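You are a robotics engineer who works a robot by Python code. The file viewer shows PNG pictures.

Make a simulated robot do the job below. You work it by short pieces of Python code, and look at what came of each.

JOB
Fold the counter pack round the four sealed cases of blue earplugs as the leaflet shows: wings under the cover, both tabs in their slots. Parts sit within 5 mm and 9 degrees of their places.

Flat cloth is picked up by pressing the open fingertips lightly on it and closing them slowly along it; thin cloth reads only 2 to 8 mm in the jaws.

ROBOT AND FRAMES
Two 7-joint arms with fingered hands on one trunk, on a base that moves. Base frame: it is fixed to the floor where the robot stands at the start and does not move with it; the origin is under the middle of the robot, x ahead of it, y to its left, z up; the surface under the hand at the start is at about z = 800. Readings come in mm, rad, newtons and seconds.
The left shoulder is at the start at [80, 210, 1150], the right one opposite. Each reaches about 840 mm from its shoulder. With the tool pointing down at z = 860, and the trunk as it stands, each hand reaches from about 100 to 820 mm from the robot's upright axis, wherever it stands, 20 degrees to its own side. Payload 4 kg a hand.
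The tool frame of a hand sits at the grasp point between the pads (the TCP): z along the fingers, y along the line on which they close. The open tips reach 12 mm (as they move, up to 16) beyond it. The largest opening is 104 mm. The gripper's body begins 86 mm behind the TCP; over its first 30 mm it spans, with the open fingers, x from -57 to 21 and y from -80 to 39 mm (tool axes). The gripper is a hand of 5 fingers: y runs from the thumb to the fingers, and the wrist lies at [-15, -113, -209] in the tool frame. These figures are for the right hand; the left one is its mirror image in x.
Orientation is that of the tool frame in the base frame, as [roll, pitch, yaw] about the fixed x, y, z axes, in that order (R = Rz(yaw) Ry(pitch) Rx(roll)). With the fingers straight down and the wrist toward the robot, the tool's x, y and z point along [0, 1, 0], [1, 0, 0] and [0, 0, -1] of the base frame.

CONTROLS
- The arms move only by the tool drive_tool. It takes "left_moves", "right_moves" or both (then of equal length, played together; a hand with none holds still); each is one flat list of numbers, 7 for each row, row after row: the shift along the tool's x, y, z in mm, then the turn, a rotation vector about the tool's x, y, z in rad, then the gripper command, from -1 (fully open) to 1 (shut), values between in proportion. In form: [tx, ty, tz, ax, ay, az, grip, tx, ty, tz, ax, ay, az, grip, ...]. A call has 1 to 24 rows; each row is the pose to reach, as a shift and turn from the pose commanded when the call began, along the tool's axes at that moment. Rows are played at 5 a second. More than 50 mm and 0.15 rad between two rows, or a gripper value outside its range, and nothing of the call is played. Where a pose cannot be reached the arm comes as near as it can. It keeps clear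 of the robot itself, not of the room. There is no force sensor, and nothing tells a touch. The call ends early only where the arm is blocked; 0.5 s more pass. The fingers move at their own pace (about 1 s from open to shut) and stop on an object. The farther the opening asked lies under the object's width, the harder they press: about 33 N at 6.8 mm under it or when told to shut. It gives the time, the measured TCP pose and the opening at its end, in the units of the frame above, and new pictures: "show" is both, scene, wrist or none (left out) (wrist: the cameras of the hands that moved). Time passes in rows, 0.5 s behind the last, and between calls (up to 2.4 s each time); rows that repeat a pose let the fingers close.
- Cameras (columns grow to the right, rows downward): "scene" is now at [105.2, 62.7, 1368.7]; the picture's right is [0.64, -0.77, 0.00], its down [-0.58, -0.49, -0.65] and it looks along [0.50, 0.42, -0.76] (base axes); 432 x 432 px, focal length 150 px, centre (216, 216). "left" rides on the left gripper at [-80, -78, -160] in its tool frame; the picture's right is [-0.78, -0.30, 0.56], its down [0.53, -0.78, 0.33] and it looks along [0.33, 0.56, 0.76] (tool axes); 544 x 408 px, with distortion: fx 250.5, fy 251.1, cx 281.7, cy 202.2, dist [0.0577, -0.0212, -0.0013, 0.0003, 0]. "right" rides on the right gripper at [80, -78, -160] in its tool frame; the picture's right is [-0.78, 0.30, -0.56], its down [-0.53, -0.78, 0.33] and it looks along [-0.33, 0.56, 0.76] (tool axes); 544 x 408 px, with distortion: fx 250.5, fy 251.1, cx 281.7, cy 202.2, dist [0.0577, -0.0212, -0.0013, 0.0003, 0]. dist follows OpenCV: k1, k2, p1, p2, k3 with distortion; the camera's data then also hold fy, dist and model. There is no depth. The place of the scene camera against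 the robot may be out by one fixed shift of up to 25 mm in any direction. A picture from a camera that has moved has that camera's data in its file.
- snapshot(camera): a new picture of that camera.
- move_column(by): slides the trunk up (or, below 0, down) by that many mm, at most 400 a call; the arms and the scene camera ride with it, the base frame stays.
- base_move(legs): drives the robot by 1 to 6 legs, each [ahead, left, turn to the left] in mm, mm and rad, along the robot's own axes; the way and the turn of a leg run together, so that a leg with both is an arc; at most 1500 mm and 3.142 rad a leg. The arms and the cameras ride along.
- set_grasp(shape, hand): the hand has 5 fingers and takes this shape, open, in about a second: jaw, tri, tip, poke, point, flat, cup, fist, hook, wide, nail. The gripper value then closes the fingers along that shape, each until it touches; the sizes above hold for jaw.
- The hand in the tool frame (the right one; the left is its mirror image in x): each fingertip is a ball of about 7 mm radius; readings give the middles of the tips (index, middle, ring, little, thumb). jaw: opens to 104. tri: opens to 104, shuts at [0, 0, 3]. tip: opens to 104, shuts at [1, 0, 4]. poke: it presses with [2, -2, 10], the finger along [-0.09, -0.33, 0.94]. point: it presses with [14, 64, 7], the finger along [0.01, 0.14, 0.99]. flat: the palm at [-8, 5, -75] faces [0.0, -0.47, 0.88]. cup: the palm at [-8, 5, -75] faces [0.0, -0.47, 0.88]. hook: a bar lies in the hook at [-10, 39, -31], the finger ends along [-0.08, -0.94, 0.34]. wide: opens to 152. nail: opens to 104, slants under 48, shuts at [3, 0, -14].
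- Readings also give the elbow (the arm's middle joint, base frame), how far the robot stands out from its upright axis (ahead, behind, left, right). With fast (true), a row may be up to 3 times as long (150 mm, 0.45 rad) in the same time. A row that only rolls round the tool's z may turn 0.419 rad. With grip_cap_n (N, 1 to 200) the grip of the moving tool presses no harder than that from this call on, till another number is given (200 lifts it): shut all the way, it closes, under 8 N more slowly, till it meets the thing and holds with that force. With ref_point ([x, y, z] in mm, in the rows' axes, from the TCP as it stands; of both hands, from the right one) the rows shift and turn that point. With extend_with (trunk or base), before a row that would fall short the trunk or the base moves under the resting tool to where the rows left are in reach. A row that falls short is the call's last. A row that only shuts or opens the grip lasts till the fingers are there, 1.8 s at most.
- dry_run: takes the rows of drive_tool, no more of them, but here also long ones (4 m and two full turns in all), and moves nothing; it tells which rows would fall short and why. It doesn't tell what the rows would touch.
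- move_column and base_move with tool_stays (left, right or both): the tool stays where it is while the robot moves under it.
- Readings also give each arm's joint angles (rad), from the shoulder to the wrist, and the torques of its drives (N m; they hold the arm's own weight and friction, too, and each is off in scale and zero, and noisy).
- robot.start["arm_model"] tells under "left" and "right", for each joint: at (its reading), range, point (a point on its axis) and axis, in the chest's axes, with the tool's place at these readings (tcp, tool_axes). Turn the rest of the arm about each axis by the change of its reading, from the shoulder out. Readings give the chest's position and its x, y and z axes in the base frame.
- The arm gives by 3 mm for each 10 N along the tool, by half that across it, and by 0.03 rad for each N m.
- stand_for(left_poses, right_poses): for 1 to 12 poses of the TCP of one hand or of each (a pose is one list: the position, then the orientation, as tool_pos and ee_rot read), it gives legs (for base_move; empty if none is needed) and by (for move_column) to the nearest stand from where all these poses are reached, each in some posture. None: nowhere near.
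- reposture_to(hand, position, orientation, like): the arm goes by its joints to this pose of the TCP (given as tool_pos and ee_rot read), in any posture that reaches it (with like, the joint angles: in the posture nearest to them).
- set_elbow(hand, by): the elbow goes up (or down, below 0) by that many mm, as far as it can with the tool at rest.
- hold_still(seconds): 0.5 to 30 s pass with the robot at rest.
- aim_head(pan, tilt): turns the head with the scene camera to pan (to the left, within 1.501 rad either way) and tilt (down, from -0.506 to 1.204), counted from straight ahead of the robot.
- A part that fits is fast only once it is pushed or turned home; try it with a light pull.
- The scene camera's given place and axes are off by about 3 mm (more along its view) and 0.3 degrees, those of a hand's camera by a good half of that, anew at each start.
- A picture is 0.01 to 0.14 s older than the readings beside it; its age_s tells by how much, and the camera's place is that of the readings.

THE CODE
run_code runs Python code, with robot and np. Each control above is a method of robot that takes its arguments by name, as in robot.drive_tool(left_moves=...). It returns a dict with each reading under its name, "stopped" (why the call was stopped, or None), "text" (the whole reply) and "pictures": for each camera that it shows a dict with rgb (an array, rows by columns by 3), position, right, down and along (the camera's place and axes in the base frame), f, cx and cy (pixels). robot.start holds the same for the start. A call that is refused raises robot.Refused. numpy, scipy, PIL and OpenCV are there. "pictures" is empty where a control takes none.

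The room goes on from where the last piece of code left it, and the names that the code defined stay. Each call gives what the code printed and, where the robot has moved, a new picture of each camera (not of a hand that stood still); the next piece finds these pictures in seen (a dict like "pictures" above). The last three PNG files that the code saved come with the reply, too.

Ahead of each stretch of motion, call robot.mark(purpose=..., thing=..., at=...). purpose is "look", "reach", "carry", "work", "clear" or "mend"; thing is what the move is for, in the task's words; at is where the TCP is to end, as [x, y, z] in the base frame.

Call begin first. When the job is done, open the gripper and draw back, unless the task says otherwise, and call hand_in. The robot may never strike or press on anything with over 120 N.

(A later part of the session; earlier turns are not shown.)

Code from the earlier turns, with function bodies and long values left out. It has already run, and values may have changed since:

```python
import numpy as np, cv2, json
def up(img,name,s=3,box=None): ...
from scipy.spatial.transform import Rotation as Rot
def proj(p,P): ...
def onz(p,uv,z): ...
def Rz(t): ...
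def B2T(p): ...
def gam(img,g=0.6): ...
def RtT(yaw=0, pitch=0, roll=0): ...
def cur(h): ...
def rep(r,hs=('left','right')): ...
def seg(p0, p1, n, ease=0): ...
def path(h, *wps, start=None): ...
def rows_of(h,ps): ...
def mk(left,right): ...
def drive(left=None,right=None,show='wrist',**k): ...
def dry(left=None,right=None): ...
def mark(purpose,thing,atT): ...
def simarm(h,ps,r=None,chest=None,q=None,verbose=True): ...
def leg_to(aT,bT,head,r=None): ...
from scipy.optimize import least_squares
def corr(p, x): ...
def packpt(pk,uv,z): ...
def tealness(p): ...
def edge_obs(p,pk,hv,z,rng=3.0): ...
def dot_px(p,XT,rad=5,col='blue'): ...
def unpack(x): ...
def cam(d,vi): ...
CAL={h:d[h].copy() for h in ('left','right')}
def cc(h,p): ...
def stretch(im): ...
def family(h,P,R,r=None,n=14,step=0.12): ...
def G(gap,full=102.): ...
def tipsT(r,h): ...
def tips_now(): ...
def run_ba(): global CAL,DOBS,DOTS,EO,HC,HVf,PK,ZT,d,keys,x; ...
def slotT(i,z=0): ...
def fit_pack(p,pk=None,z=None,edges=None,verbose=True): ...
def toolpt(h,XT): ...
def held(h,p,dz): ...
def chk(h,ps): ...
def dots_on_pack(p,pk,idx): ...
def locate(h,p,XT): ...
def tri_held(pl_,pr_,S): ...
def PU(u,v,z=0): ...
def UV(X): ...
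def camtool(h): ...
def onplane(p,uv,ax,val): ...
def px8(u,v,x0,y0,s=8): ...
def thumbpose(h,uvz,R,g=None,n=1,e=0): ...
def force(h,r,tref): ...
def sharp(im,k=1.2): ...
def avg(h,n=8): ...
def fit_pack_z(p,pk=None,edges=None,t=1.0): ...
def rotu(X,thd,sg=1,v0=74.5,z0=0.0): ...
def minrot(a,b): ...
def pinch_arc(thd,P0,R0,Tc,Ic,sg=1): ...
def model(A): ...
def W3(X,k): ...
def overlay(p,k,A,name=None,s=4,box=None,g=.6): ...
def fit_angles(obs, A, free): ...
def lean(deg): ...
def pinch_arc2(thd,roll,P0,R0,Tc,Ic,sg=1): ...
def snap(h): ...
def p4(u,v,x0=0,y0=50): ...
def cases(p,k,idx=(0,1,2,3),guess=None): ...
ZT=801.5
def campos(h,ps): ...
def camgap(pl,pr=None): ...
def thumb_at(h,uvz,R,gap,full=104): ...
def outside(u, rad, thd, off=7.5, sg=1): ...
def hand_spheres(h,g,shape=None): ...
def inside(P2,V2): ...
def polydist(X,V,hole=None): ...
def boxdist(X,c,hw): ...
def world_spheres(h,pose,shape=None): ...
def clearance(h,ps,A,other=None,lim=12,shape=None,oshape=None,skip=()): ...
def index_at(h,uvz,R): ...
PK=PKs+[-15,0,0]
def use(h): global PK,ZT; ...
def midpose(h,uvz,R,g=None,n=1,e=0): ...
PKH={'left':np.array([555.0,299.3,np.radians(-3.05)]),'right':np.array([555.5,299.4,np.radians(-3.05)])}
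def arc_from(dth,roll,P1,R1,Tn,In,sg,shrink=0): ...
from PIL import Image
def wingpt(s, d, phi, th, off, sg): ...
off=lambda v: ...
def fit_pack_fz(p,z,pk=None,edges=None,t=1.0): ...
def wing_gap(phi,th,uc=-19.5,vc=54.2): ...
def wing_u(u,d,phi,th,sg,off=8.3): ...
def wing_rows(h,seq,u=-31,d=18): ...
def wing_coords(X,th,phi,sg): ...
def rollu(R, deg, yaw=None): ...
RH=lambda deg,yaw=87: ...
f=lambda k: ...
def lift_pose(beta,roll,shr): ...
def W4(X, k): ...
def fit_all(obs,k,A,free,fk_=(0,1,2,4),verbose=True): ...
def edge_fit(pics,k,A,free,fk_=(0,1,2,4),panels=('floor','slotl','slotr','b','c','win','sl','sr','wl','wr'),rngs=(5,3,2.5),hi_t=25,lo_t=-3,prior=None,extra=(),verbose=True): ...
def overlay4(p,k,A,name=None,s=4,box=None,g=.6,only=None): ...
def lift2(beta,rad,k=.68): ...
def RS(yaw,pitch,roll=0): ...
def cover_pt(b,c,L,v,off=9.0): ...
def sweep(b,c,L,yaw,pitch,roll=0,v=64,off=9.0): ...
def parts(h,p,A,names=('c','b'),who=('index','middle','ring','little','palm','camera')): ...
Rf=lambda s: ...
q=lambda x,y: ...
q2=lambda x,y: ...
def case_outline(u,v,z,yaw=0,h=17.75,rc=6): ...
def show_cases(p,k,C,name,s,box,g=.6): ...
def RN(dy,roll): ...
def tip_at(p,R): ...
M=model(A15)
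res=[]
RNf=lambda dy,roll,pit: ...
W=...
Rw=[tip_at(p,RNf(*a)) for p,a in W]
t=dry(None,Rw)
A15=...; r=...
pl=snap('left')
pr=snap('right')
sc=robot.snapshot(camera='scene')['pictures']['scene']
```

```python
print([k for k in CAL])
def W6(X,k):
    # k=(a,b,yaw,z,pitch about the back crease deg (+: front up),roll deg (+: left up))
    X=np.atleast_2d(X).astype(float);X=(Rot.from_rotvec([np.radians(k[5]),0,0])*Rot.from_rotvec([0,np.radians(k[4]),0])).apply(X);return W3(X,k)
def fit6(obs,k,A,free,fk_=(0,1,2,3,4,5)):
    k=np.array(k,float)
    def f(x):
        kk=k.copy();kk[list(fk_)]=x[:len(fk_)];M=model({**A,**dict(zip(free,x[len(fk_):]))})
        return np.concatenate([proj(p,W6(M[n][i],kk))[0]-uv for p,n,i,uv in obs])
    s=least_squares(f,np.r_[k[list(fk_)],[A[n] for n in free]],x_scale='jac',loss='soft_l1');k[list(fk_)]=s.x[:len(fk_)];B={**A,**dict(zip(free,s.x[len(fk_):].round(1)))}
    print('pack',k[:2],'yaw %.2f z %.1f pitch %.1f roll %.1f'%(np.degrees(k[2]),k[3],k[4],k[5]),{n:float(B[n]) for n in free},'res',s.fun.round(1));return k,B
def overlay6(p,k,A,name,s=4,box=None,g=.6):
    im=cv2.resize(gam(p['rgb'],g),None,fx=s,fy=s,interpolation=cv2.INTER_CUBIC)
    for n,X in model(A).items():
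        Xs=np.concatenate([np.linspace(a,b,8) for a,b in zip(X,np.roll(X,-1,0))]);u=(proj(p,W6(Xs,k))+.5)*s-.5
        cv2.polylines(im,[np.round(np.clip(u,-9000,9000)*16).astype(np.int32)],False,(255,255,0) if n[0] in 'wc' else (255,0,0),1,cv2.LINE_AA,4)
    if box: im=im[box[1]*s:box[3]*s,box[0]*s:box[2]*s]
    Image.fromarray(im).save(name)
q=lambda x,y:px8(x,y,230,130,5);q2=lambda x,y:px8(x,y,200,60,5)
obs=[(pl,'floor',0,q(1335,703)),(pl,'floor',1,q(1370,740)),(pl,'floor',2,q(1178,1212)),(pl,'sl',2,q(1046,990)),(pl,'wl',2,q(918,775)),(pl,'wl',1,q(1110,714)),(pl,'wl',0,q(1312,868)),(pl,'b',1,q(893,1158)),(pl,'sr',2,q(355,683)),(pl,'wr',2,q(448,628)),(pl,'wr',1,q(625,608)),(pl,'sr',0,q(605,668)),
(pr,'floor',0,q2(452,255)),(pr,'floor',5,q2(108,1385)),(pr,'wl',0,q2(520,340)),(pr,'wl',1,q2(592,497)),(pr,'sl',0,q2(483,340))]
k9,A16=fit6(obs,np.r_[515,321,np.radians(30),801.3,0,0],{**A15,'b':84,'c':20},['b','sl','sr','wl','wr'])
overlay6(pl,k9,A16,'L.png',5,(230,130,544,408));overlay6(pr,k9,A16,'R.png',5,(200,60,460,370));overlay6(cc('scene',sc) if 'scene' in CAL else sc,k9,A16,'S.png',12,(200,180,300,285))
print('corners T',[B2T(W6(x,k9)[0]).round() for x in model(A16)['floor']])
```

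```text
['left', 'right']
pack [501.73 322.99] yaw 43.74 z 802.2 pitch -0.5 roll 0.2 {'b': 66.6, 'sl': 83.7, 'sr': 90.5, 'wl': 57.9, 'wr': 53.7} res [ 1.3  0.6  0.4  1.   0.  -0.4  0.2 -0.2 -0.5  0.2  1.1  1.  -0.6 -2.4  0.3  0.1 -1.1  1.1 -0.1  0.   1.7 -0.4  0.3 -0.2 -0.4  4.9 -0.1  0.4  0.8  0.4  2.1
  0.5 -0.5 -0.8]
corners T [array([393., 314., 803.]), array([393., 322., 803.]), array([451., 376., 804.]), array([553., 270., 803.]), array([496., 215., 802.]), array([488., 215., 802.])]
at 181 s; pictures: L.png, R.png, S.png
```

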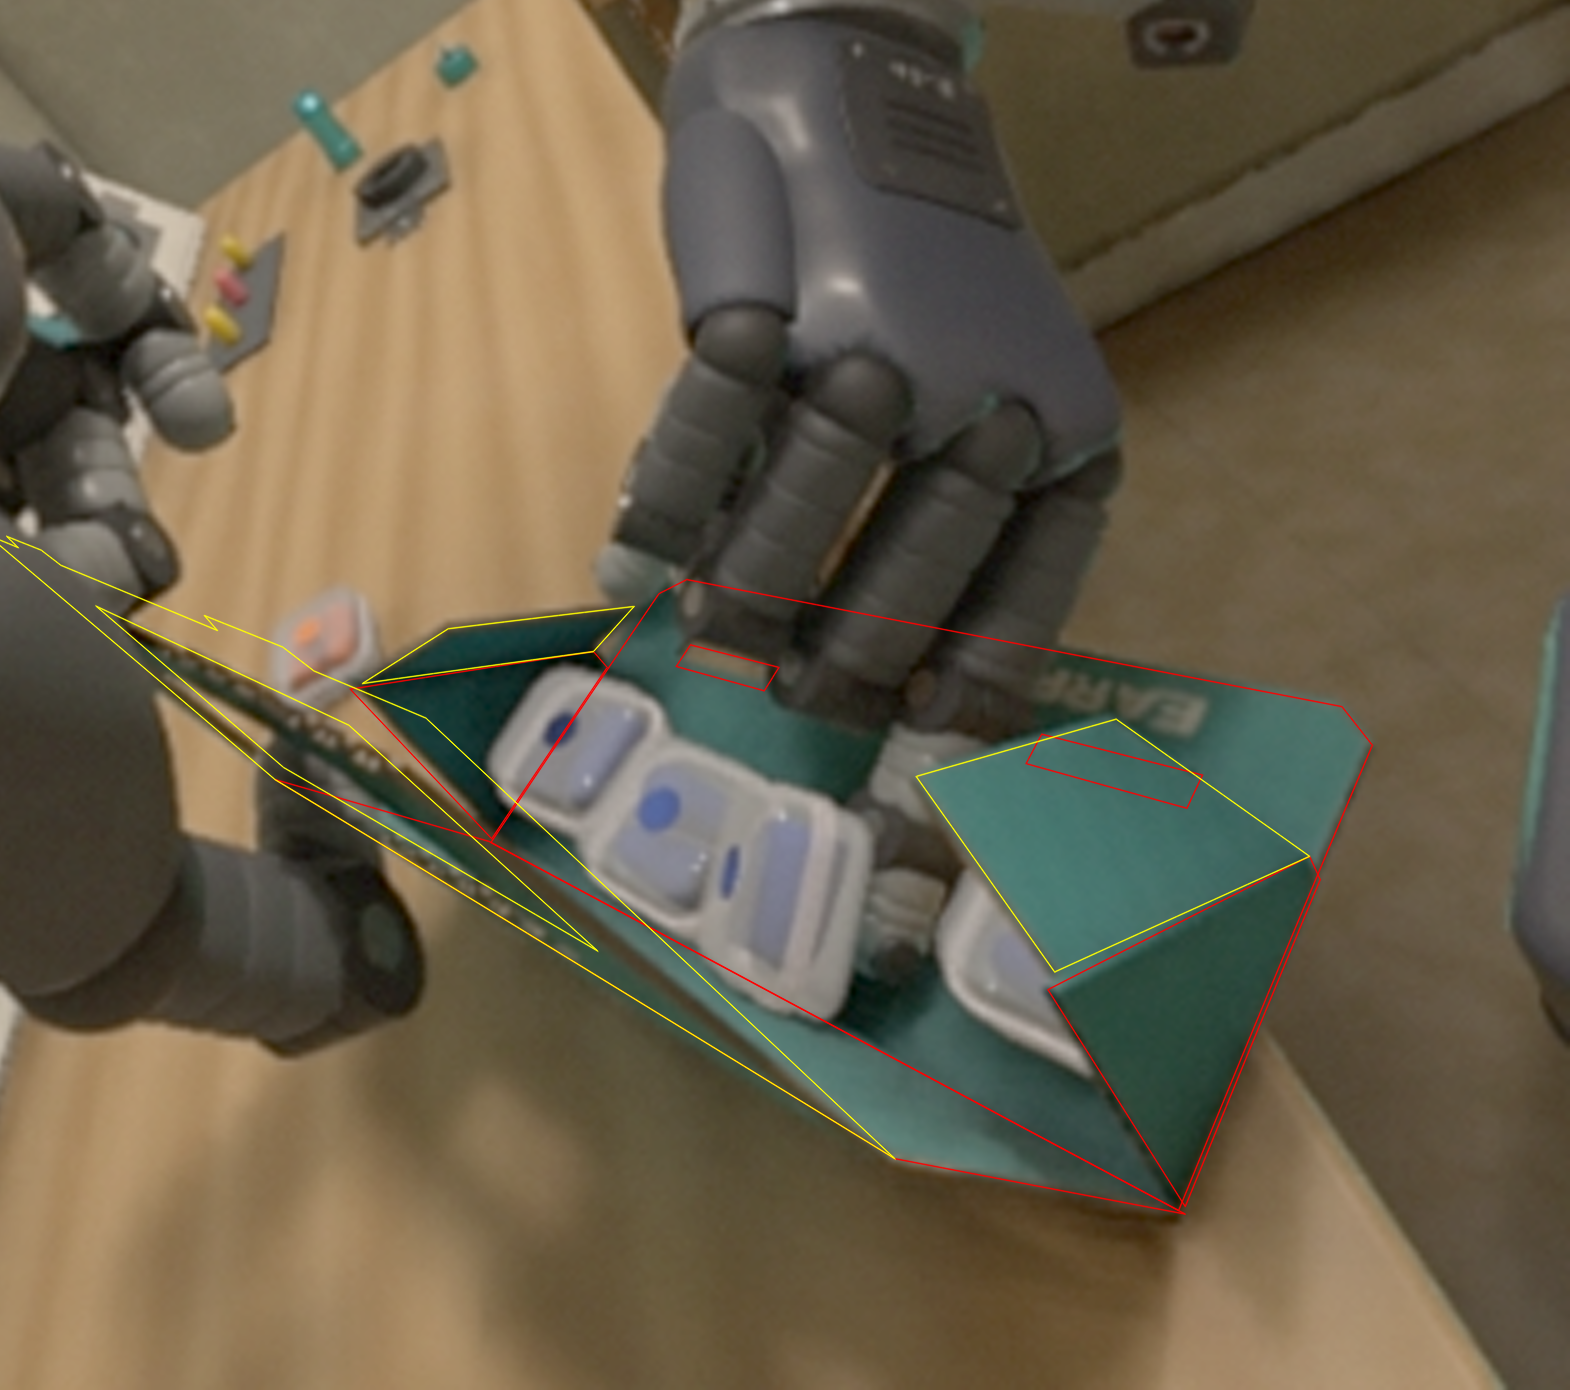

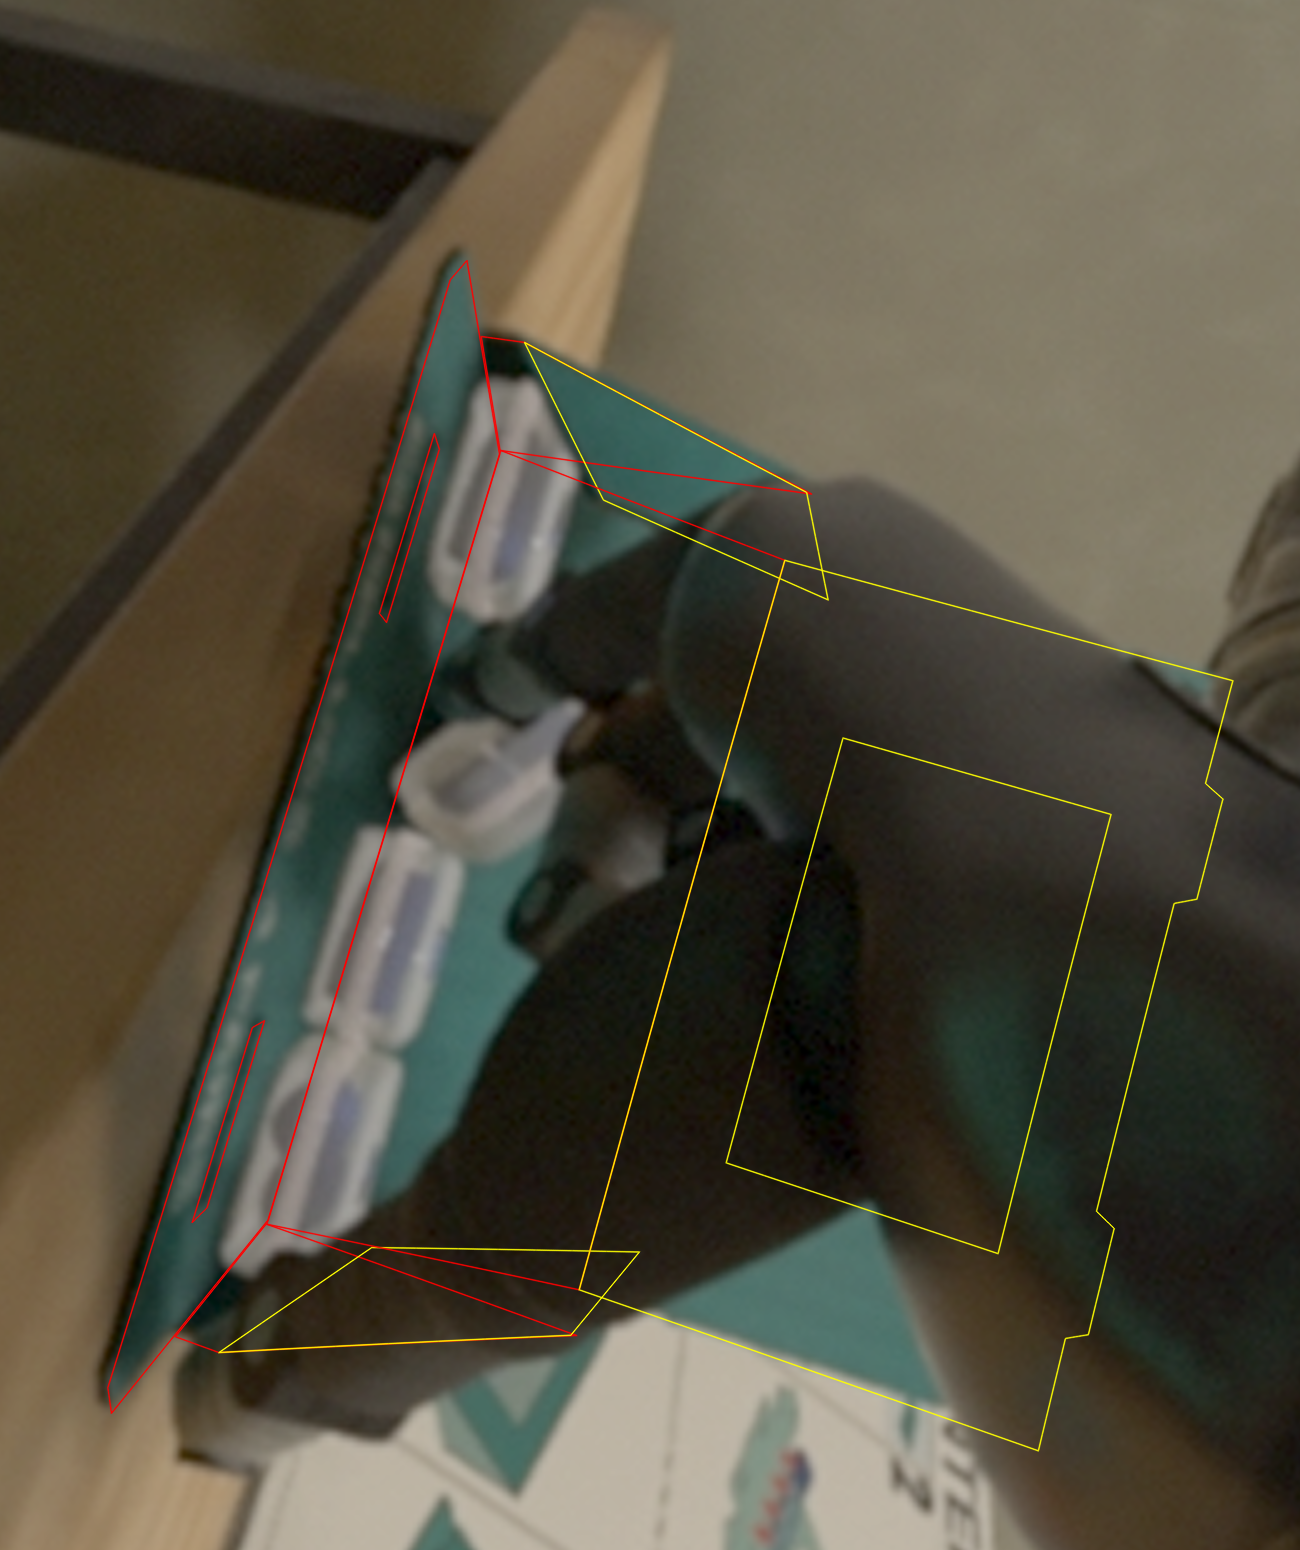

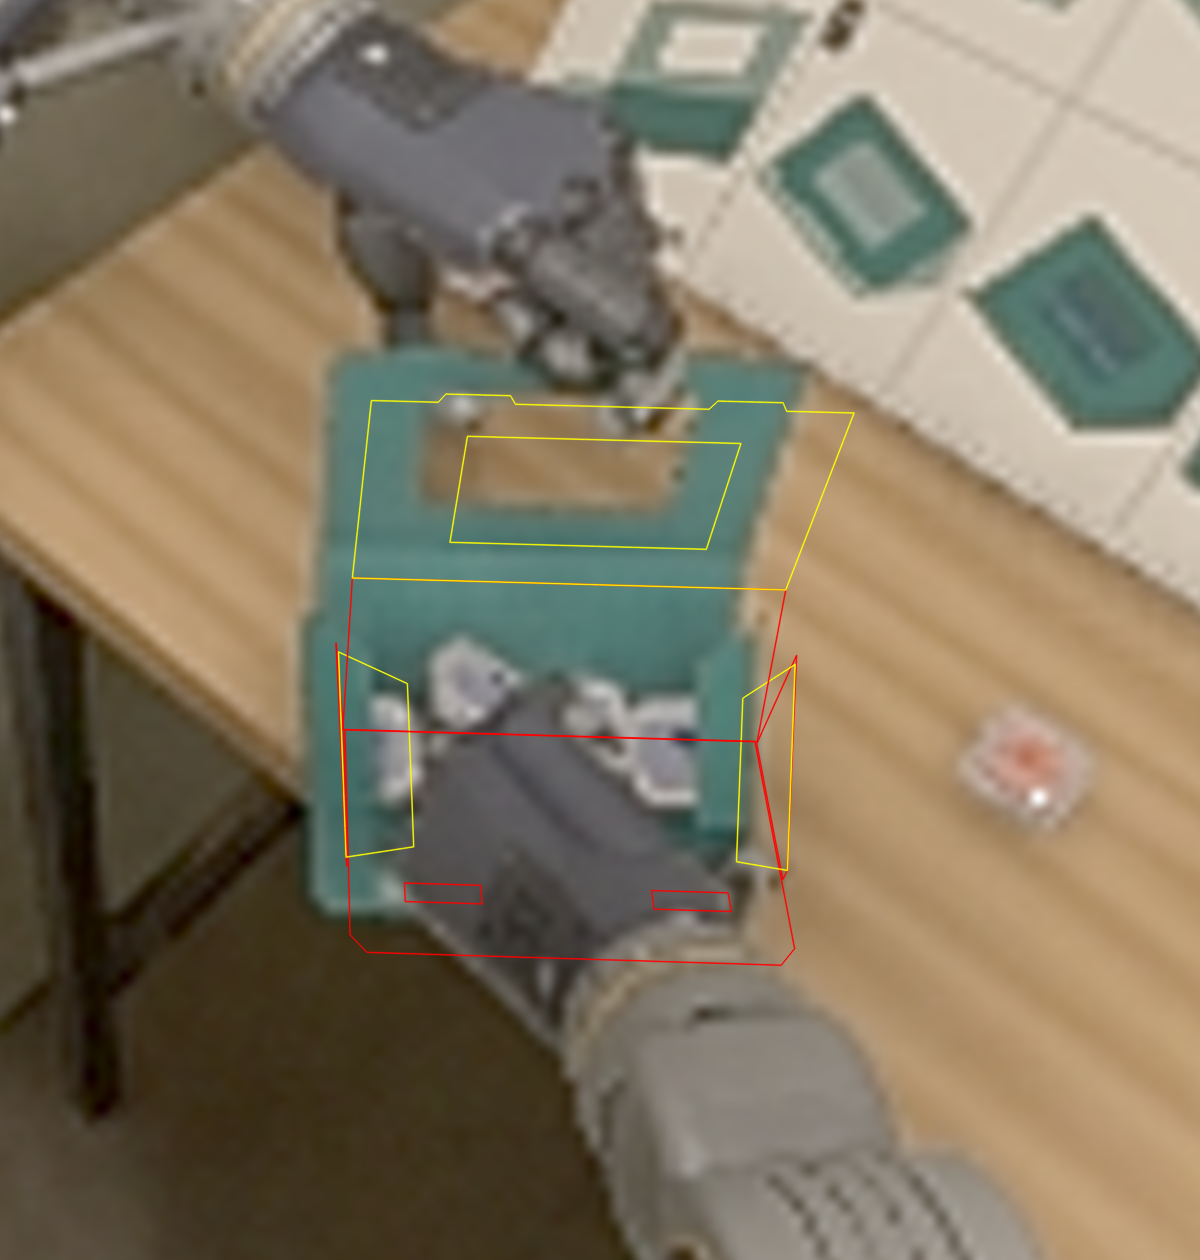

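```python
k10,A16=edge_fit([pl],np.r_[k9[:3],801.5,0],A16,['b','sl','sr','wl'],fk_=(0,1,2,3),hi_t=12,panels=('floor','b','sl','sr','wr'),extra=[o for o in obs if o[0] is pl])
kR,_=edge_fit([pr],k10,A16,['c'],fk_=(0,1,2,3),hi_t=10,panels=('floor','c','wl'),extra=[o for o in obs if o[0] is pr]);A16['c']=_['c']
PKH['left'][:]=k10[:3];PKH['right'][:]=kR[:3];use('left')
print('right tips',UV(tipsT(r,'right')).round(1));print('left tips',UV(tipsT(r,'left')).round(1))
def onpack(p,u,z,k): X=B2T(onz(p,np.array(u),k[3]+1+z));return (Rz(-k[2])[:2,:2]@(X[:2]-k[:2])).round(1)
print('dot3',onpack(pl,q(560,730),HC,k10),'dot2',onpack(pl,q(658,808),HC,k10))
X,rad,nm=world_spheres('right',cur('right'));print(UV(X[:12:2]).round())
def case3d(c):
    # c=(u,v,z of middle,yaw,roll about u,pitch): rings of bottom, flange and top
    R=(Rot.from_euler('z',c[3],degrees=True)*Rot.from_euler('x',c[4],degrees=True)*Rot.from_euler('y',c[5],degrees=True))
    return [R.apply(case_outline(0,0,z,h=h,rc=rc))+c[:3] for z,h,rc in ((-8,15.5,5),(0.5,17.9,7),(8,15.5,5))],R.apply([0,0,8.1])+c[:3]
def show3d(p,k,C,name,s,box,g=.55):
    im=cv2.resize(gam(p['rgb'],g),None,fx=s,fy=s,interpolation=cv2.INTER_CUBIC)
    for c in C:
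        rings,dot=case3d(np.array(c,float))
        for X,col in zip(rings,((255,0,0),(0,255,0),(255,255,0))):
            u=(proj(p,W3(X,k))+.5)*s-.5;cv2.polylines(im,[np.round(u*16).astype(np.int32)],True,col,1,cv2.LINE_AA,4)
        u=(proj(p,W3(dot,k))[0]+.5)*s-.5;cv2.circle(im,tuple(int(x) for x in u),4,(255,0,0),-1)
    Image.fromarray(im[box[1]*s:box[3]*s,box[0]*s:box[2]*s]).save(name)
C=[(-33,56,8,0,0,0),(-17,12,18,0,50,0),(*onpack(pl,q(658,808),HC,k10),8,0,0,0),(*onpack(pl,q(560,730),HC,k10),8,0,0,0)]
show3d(pl,k10,C,'L.png',10,(320,250,470,360));show3d(pr,kR,C,'R.png',7,(230,120,340,330))
```

```text
pack [501.52 321.72] yaw 43.24 z 801.8 tilt 0.0 {'b': '67.1+-0.2', 'sl': '83.7+-0.3', 'sr': '91.9+-0.5', 'wl': '56.9+-0.9'} rms 0.64 {'floor': 25, 'b': 20, 'sl': 11, 'sr': 9, 'wr': 14}
pack [500.61 321.57] yaw 42.38 z 801.2 tilt 0.0 {'c': '20.0+-0.0'} rms 0.73 {'floor': 32, 'wl': 3}
right tips [[-12.6  27.   10.9]
 [-74.   -3.8  46.3]
 [-73.7  -7.8  64.5]
 [-74.5  -8.4  77.6]
 [-70.8 -70.6  12.6]]
left tips [[  3.4  -6.7 155. ]
 [ 42.9  21.9 165.3]
 [ 59.1  16.7 171.5]
 [ 71.5  12.5 175.6]
 [ 38.2  33.2 124.1]]
dot3 [-25.2 -56.8] dot2 [-17.3 -20.7]
[[-10.  33.  10.]
 [-20.  40.  18.]
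 [-26.  43.  22.]
 [-39.  47.  30.]
 [-46.  49.  33.]
 [-74.  50.  44.]]
at 181 s; pictures: L.png, R.png
```

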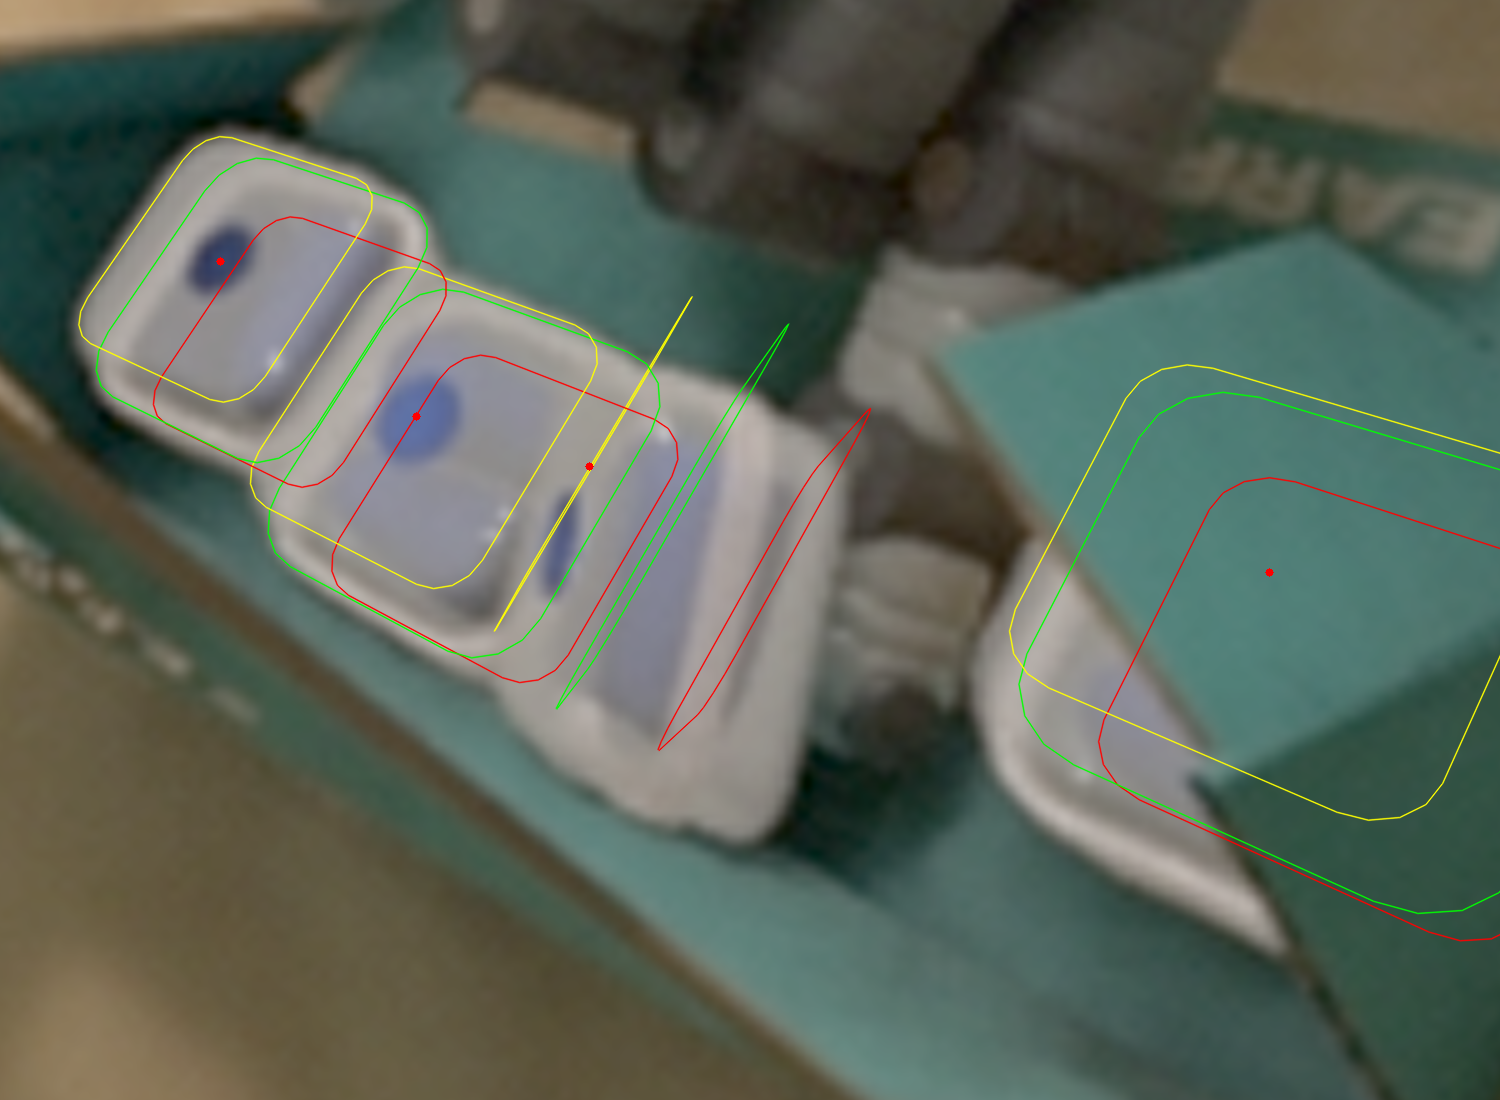

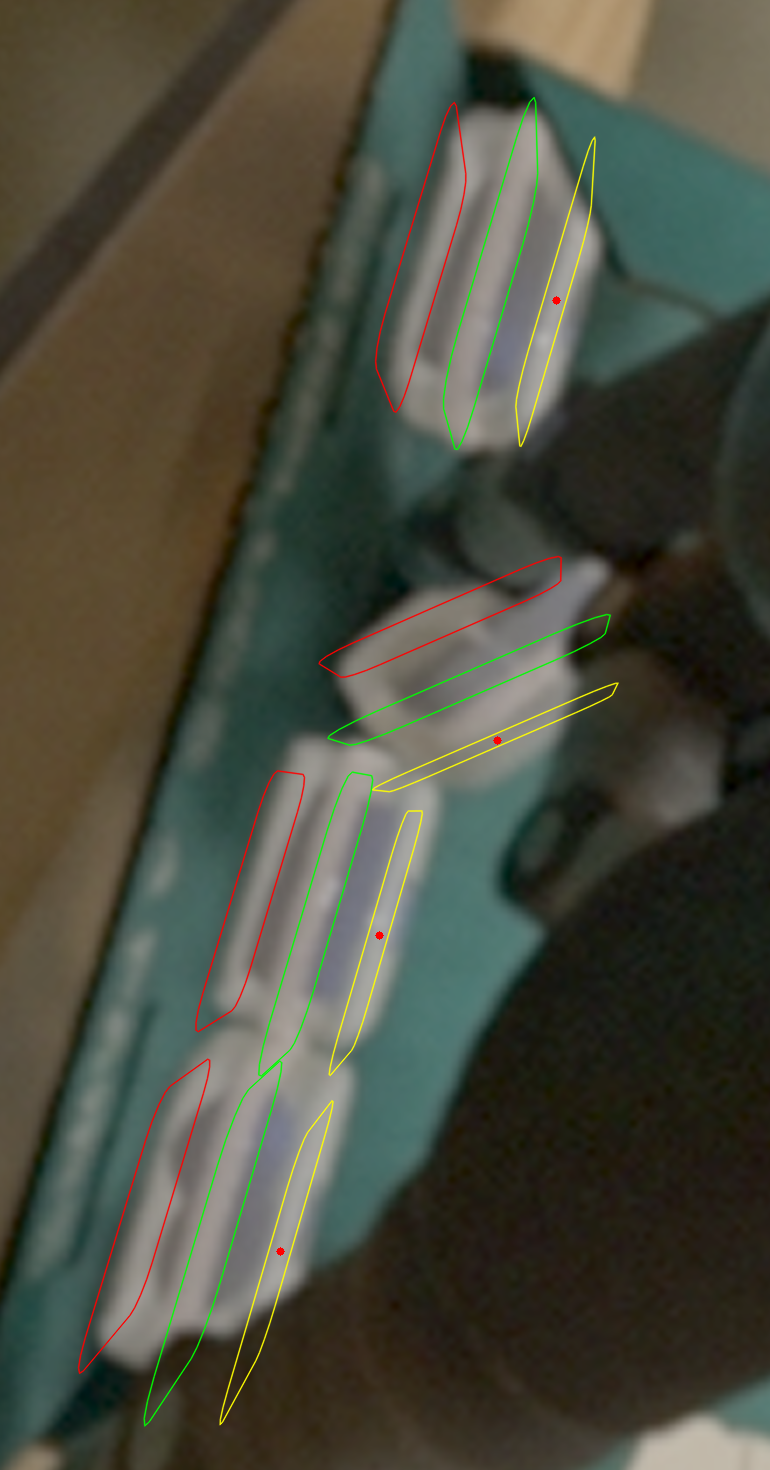

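```python
pl=snap('left');kk,_=edge_fit([pl],k10,A16,['b'],fk_=(0,1,2),hi_t=12,panels=('floor','b','sl','sr','wr'))
use('left');c=cur('right');Q=Rz(PK[2])
Rw=[(c[0]+Q@np.array(d,float),c[1],-1.0) for d in ([-3,.3,.3],[-8,1,1],[-13,1.6,1.8],[-18,2,2.6],[-23,2,3.4],[-29,2,4.4],[-36,1.5,5.5],[-43,1,6.5],[-48,1,7])]
c=cur('left');Lw=[(c[0]+np.array(d,float),c[1],c[2]) for d in ([2,1,4],[7,3,10],[15,6,15],[26,9,17],[38,11,17],[50,13,17],[60,14,16],[67,15,15],[70,15,15])]
chk('left',Lw);chk('right',Rw);clearance('left',Lw,A16,other=Rw,lim=8);clearance('right',Rw[3:],A16,lim=5);t=dry(Lw,Rw);simarm('left',Lw[-1:])
if 'every row is in reach' in t and np.linalg.norm(kk[:2]-k10[:2])<2:
    mark('mend','tilted case of blue earplugs',Rw[-1][0])
    r=drive(Lw,Rw,show='both');print(r['right_fingertips'][0],UV(tipsT(r,'right')[0]))
    pl=snap('left');pr=snap('right');sc=robot.snapshot(camera='scene')['pictures']['scene']
    overlay4(pl,k10,A16,'L.png',5,(280,130,544,408),only=('floor','sl','sr'));overlay4(pr,kR,A16,'R.png',5,(200,60,460,370),only=('floor','sl','sr'));up(gam(sc['rgb'],.7),'S.png',14,box=(215,195,290,275))
```

```text
pack [501.5 321.5] yaw 43.03 z 801.8 tilt 0.0 {'b': '67.2+-0.2'} rms 0.41 {'floor': 20, 'b': 20, 'sl': 9, 'sr': 8, 'wr': 12}
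left 9 rows, max step 12.2 mm 0.000 rad
right 9 rows, max step 7.1 mm 0.000 rad
left 0 c/thumb 4
right 0 wl/index -2, cases/index -11
right 1 wl/index -1, cases/index -10
right 2 wl/index 1, cases/index -5
right 3 wl/index 2, cases/index 2
every row is in reach
left fingertips at the last pose, as now bent (base frame): [[453.0, 492.0, 971.0], [446.0, 539.0, 980.0], [459.0, 552.0, 986.0], [469.0, 560.0, 991.0], [435.0, 541.0, 939.0]]
right fingertips at the last pose, as now bent (base frame): [[327.0, 418.0, 820.0], [325.0, 349.0, 855.0], [328.0, 348.0, 873.0], [328.0, 347.0, 886.0], [384.0, 321.0, 821.0]]
left 0 q [ 0.74  1.11 -0.93  0.86  2.05 -1.75 -1.51] err 0.0 elb [ 293.  521. 1008.] wr [ 587.  561. 1057.]
t 187.3 stopped None
left T [580.35 350.76 943.9 ] meas-cmd [ 1.13 -0.83  0.68] rot [-1.85  5.94  6.17] gap 45.8 elbowT [ 293.  523. 1006.] q [ 0.75  1.11 -0.93  0.89  2.05 -1.75 -1.49]
right T [446.63 248.88 821.  ] meas-cmd [-1.09 -0.4  -0.52] rot [-5.17  1.35  6.54] gap 94.8 elbowT [ 153. -140.  853.] q [-1.04 -0.07  0.16  1.9  -0.   -0.72 -1.19]
[-0.4, 54.1, 4.4] [-60.19  29.91  17.14]
at 189 s; pictures: scene, right, left, L.png, R.png, S.png
```

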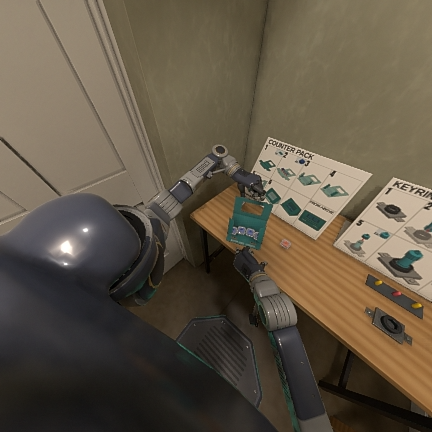

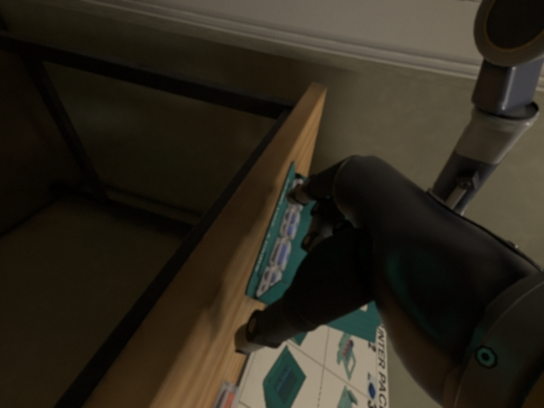

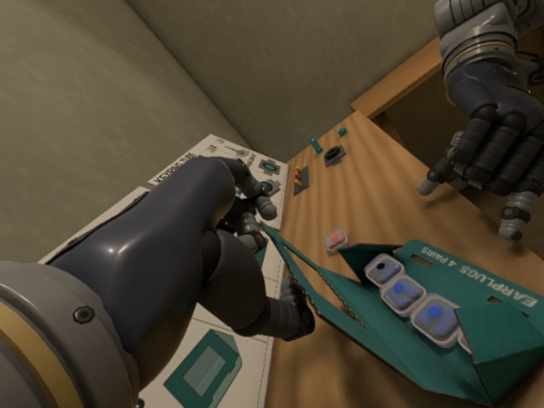

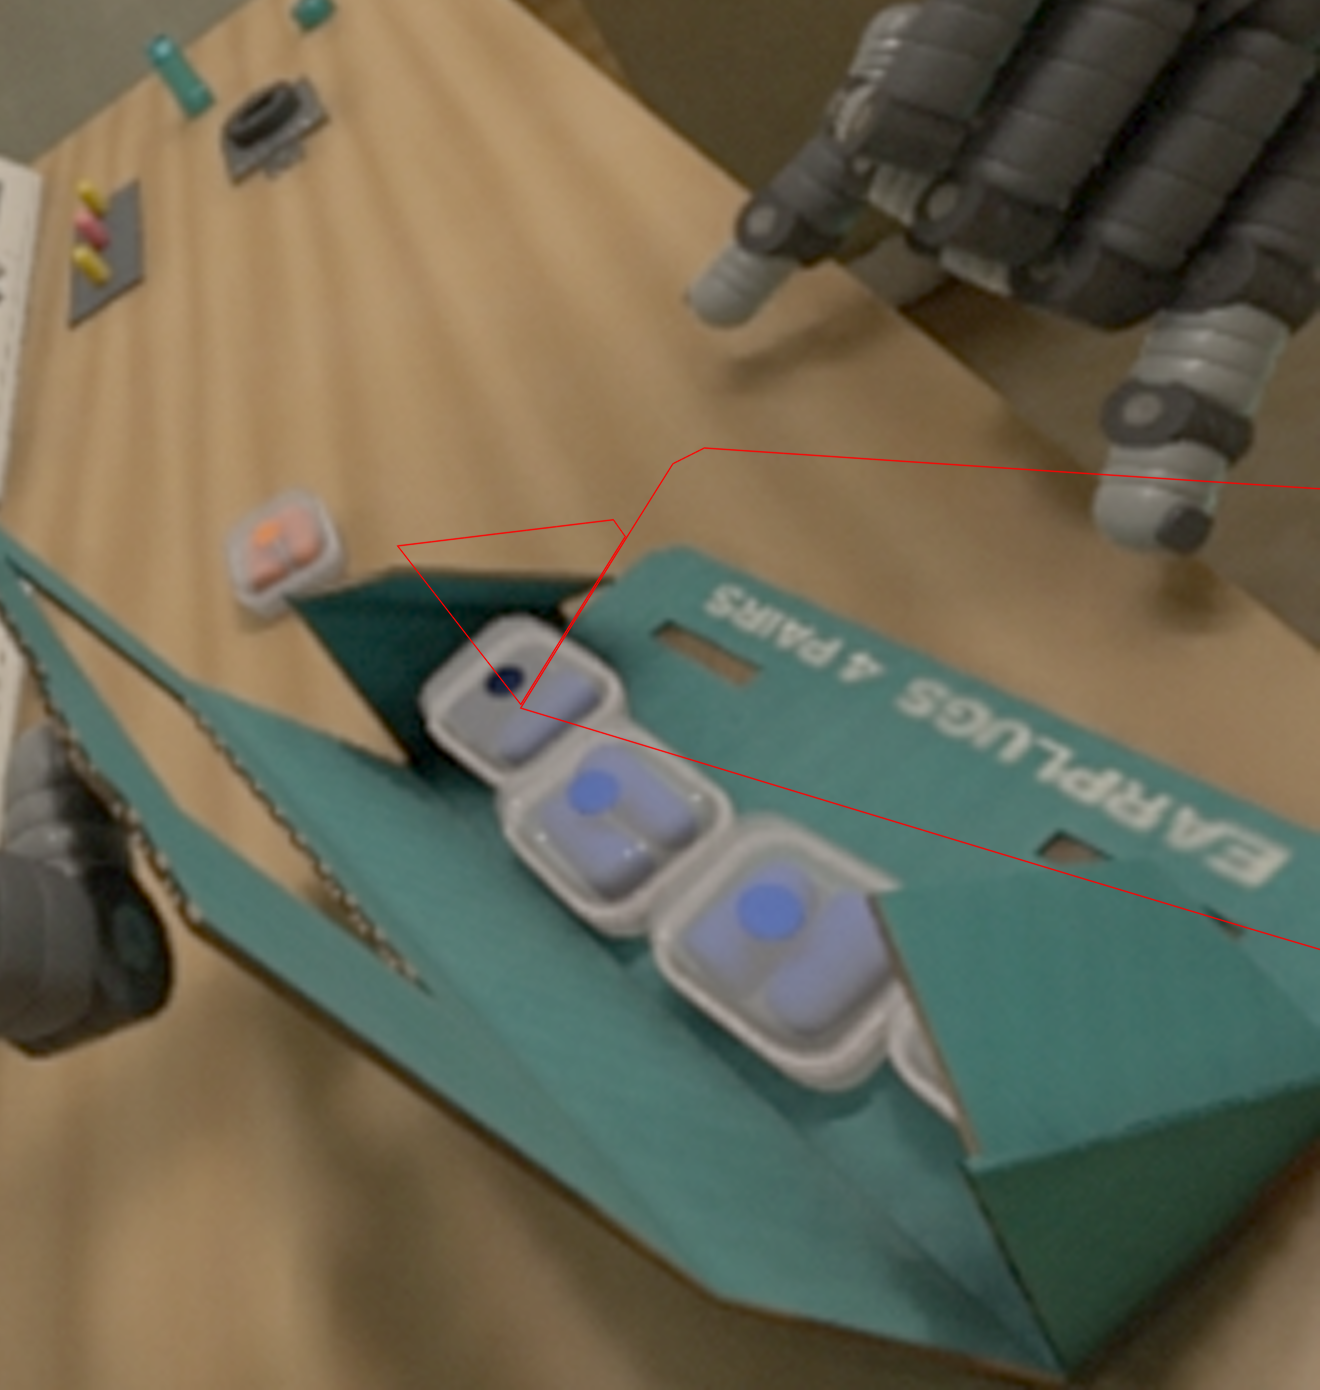

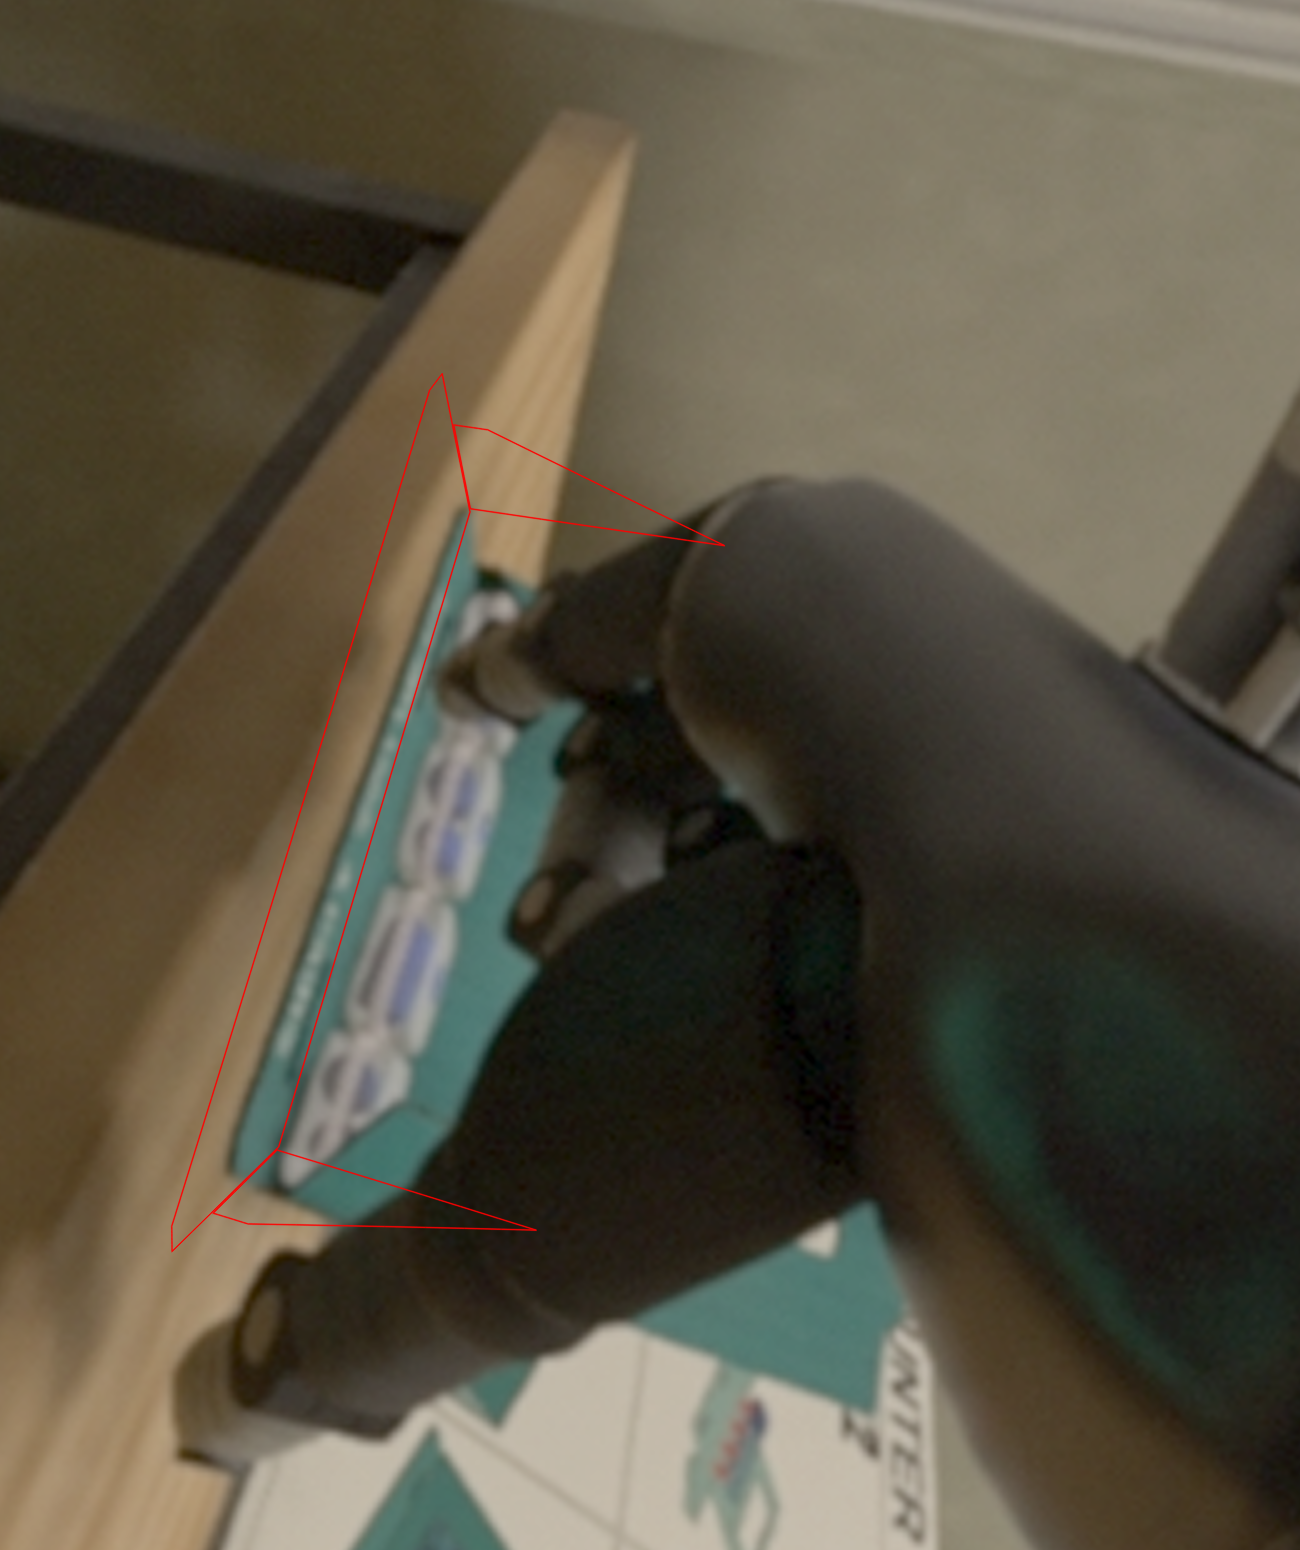

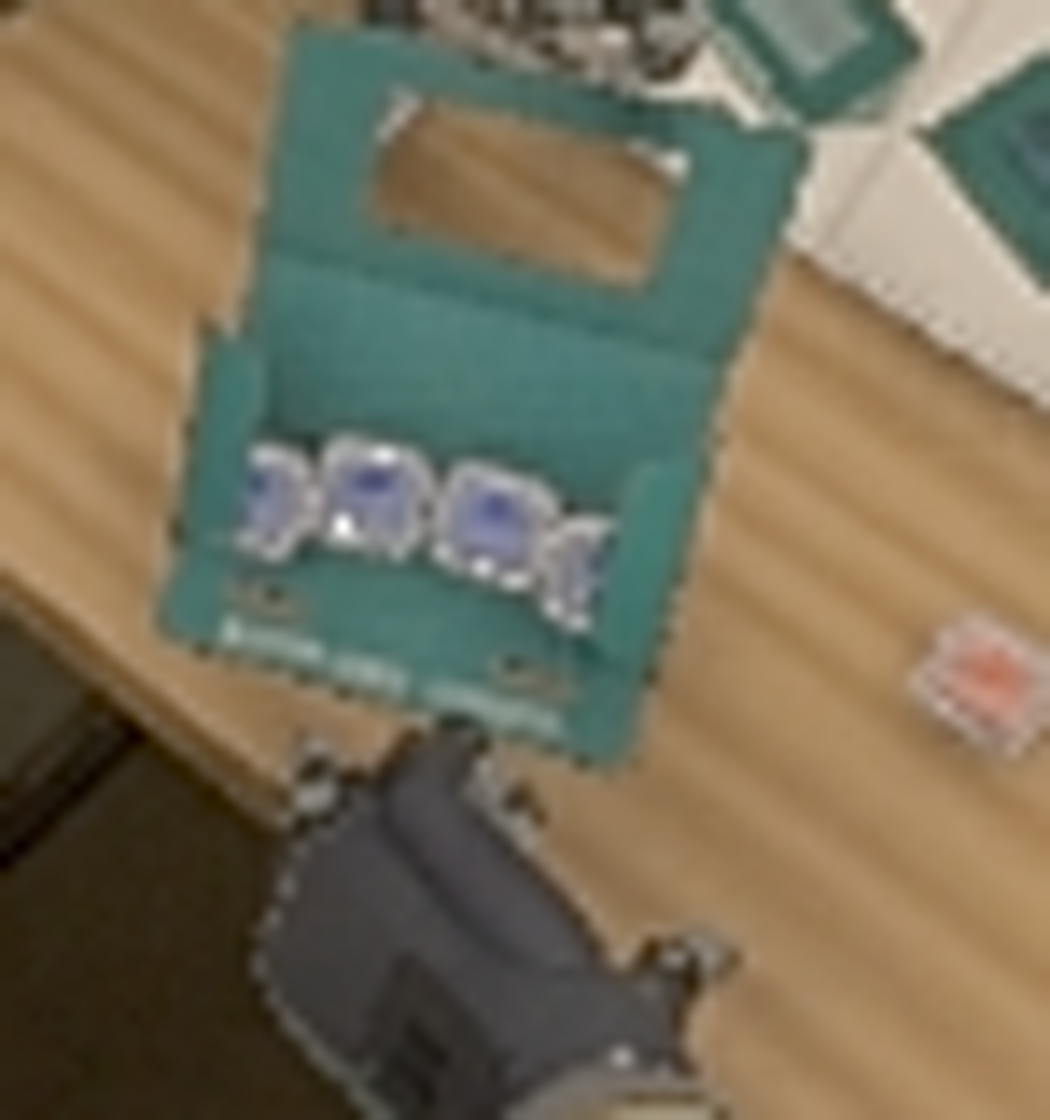

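```python
pl=snap('left');pr=snap('right')
q=lambda x,y:px8(x,y,280,130,5);q2=lambda x,y:px8(x,y,200,60,5)
obs=[(pl,'floor',5,q(685,545)),(pl,'floor',2,q(1062,1375)),(pl,'sl',2,q(962,1163)),(pl,'wl',2,q(868,896)),(pl,'b',1,q(712,1295)),(pl,'c',1,q(200,930)),(pl,'sr',2,q(286,600)),(pl,'wr',2,q(393,572)),(pl,'wr',1,q(617,580)),(pl,'slotr',1,q(668,620)),(pl,'slotr',3,q(745,687)),(pl,'slotl',0,q(1060,830)),(pl,'floor',3,q(410,770)),(pl,'b',2,q(192,682)),(pl,'win',0,q(435,995))]
k9,A17=fit6(obs,np.r_[560,335,np.radians(30),801.5,0,0],A16,['b','c','sl','sr','wl','wr'])
k11,A17=edge_fit([pl],np.r_[k9[:4],0],A17,['b','c','sl','sr','wl','wr'],fk_=(0,1,2,3),hi_t=12,extra=obs)
kR,_=edge_fit([pr],k11,A17,[],fk_=(0,1,2,3),hi_t=10,panels=('floor','c','b'))
PKH['left'][:]=k11[:3];use('left');print('left tips',UV(tipsT(r,'left')).round(1));print('right tips',UV(tipsT(r,'right'))[[0,4]].round(1))
print(parts('left',cur('left'),A17,who=('index','thumb','middle','ring','palm')))
d=[onpack(pl,q(*u),HC,k11) for u in ((770,910),(593,790),(505,683))];print(d)
C=[(-30,55,8,0,0,0)]+[(*x,8,0,0,0) for x in d]
show3d(pl,k11,C,'L.png',10,(355,240,500,365));show3d(pr,kR,C,'R.png',9,(235,155,330,315));overlay4(pl,k11,A17,'L2.png',4,(220,130,544,408))
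```

```text
pack [548.76 340.1 ] yaw 25.95 z 805.1 pitch -3.1 roll -0.0 {'b': 63.8, 'c': 15.6, 'sl': 83.5, 'sr': 89.5, 'wl': 60.1, 'wr': 57.3} res [ 0.2  0.4 -0.6 -1.5 -0.4  0.5 -0.  -0.1  1.4  0.1 -0.7 -0.6 -0.2 -0.4  0.6  0.2 -0.7 -0.1  0.7 -0.  -0.4  1.   0.5 -0.1 -0.3 -0.9 -0.4  0.2  1.2  3.4]
pack [549.67 340.42] yaw 25.64 z 803.5 tilt 0.0 {'b': '68.0+-0.2', 'c': '15.1+-0.3', 'sl': '86.2+-0.5', 'sr': '90.1+-1.3', 'wl': '45.1+-1.3', 'wr': '51.5+-2.0'} rms 1.03 {'floor': 34, 'slotl': 1, 'slotr': 10, 'b': 17, 'c': 37, 'win': 43, 'sl': 2, 'wr': 10}
pack [553.57 341.67] yaw 26.44 z 800.5 tilt 0.0 {} rms 0.22 {'floor': 55, 'b': 2}
left tips [[ 23.7 -20.2 169.5]
 [ 52.6  18.9 179.8]
 [ 69.7  18.9 186. ]
 [ 82.8  18.7 190.1]
 [ 44.7  28.3 138.6]]
right tips [[-117.9   14.3   17.1]
 [-142.9  -96.7   18.8]]
{'index': 19, 'thumb': 3, 'middle': 20, 'ring': 34, 'palm': 57}
[array([-23.4,  18.5]), array([-21. , -21.3]), array([-28. , -56.6])]
at 191 s; pictures: L.png, R.png, L2.png
```

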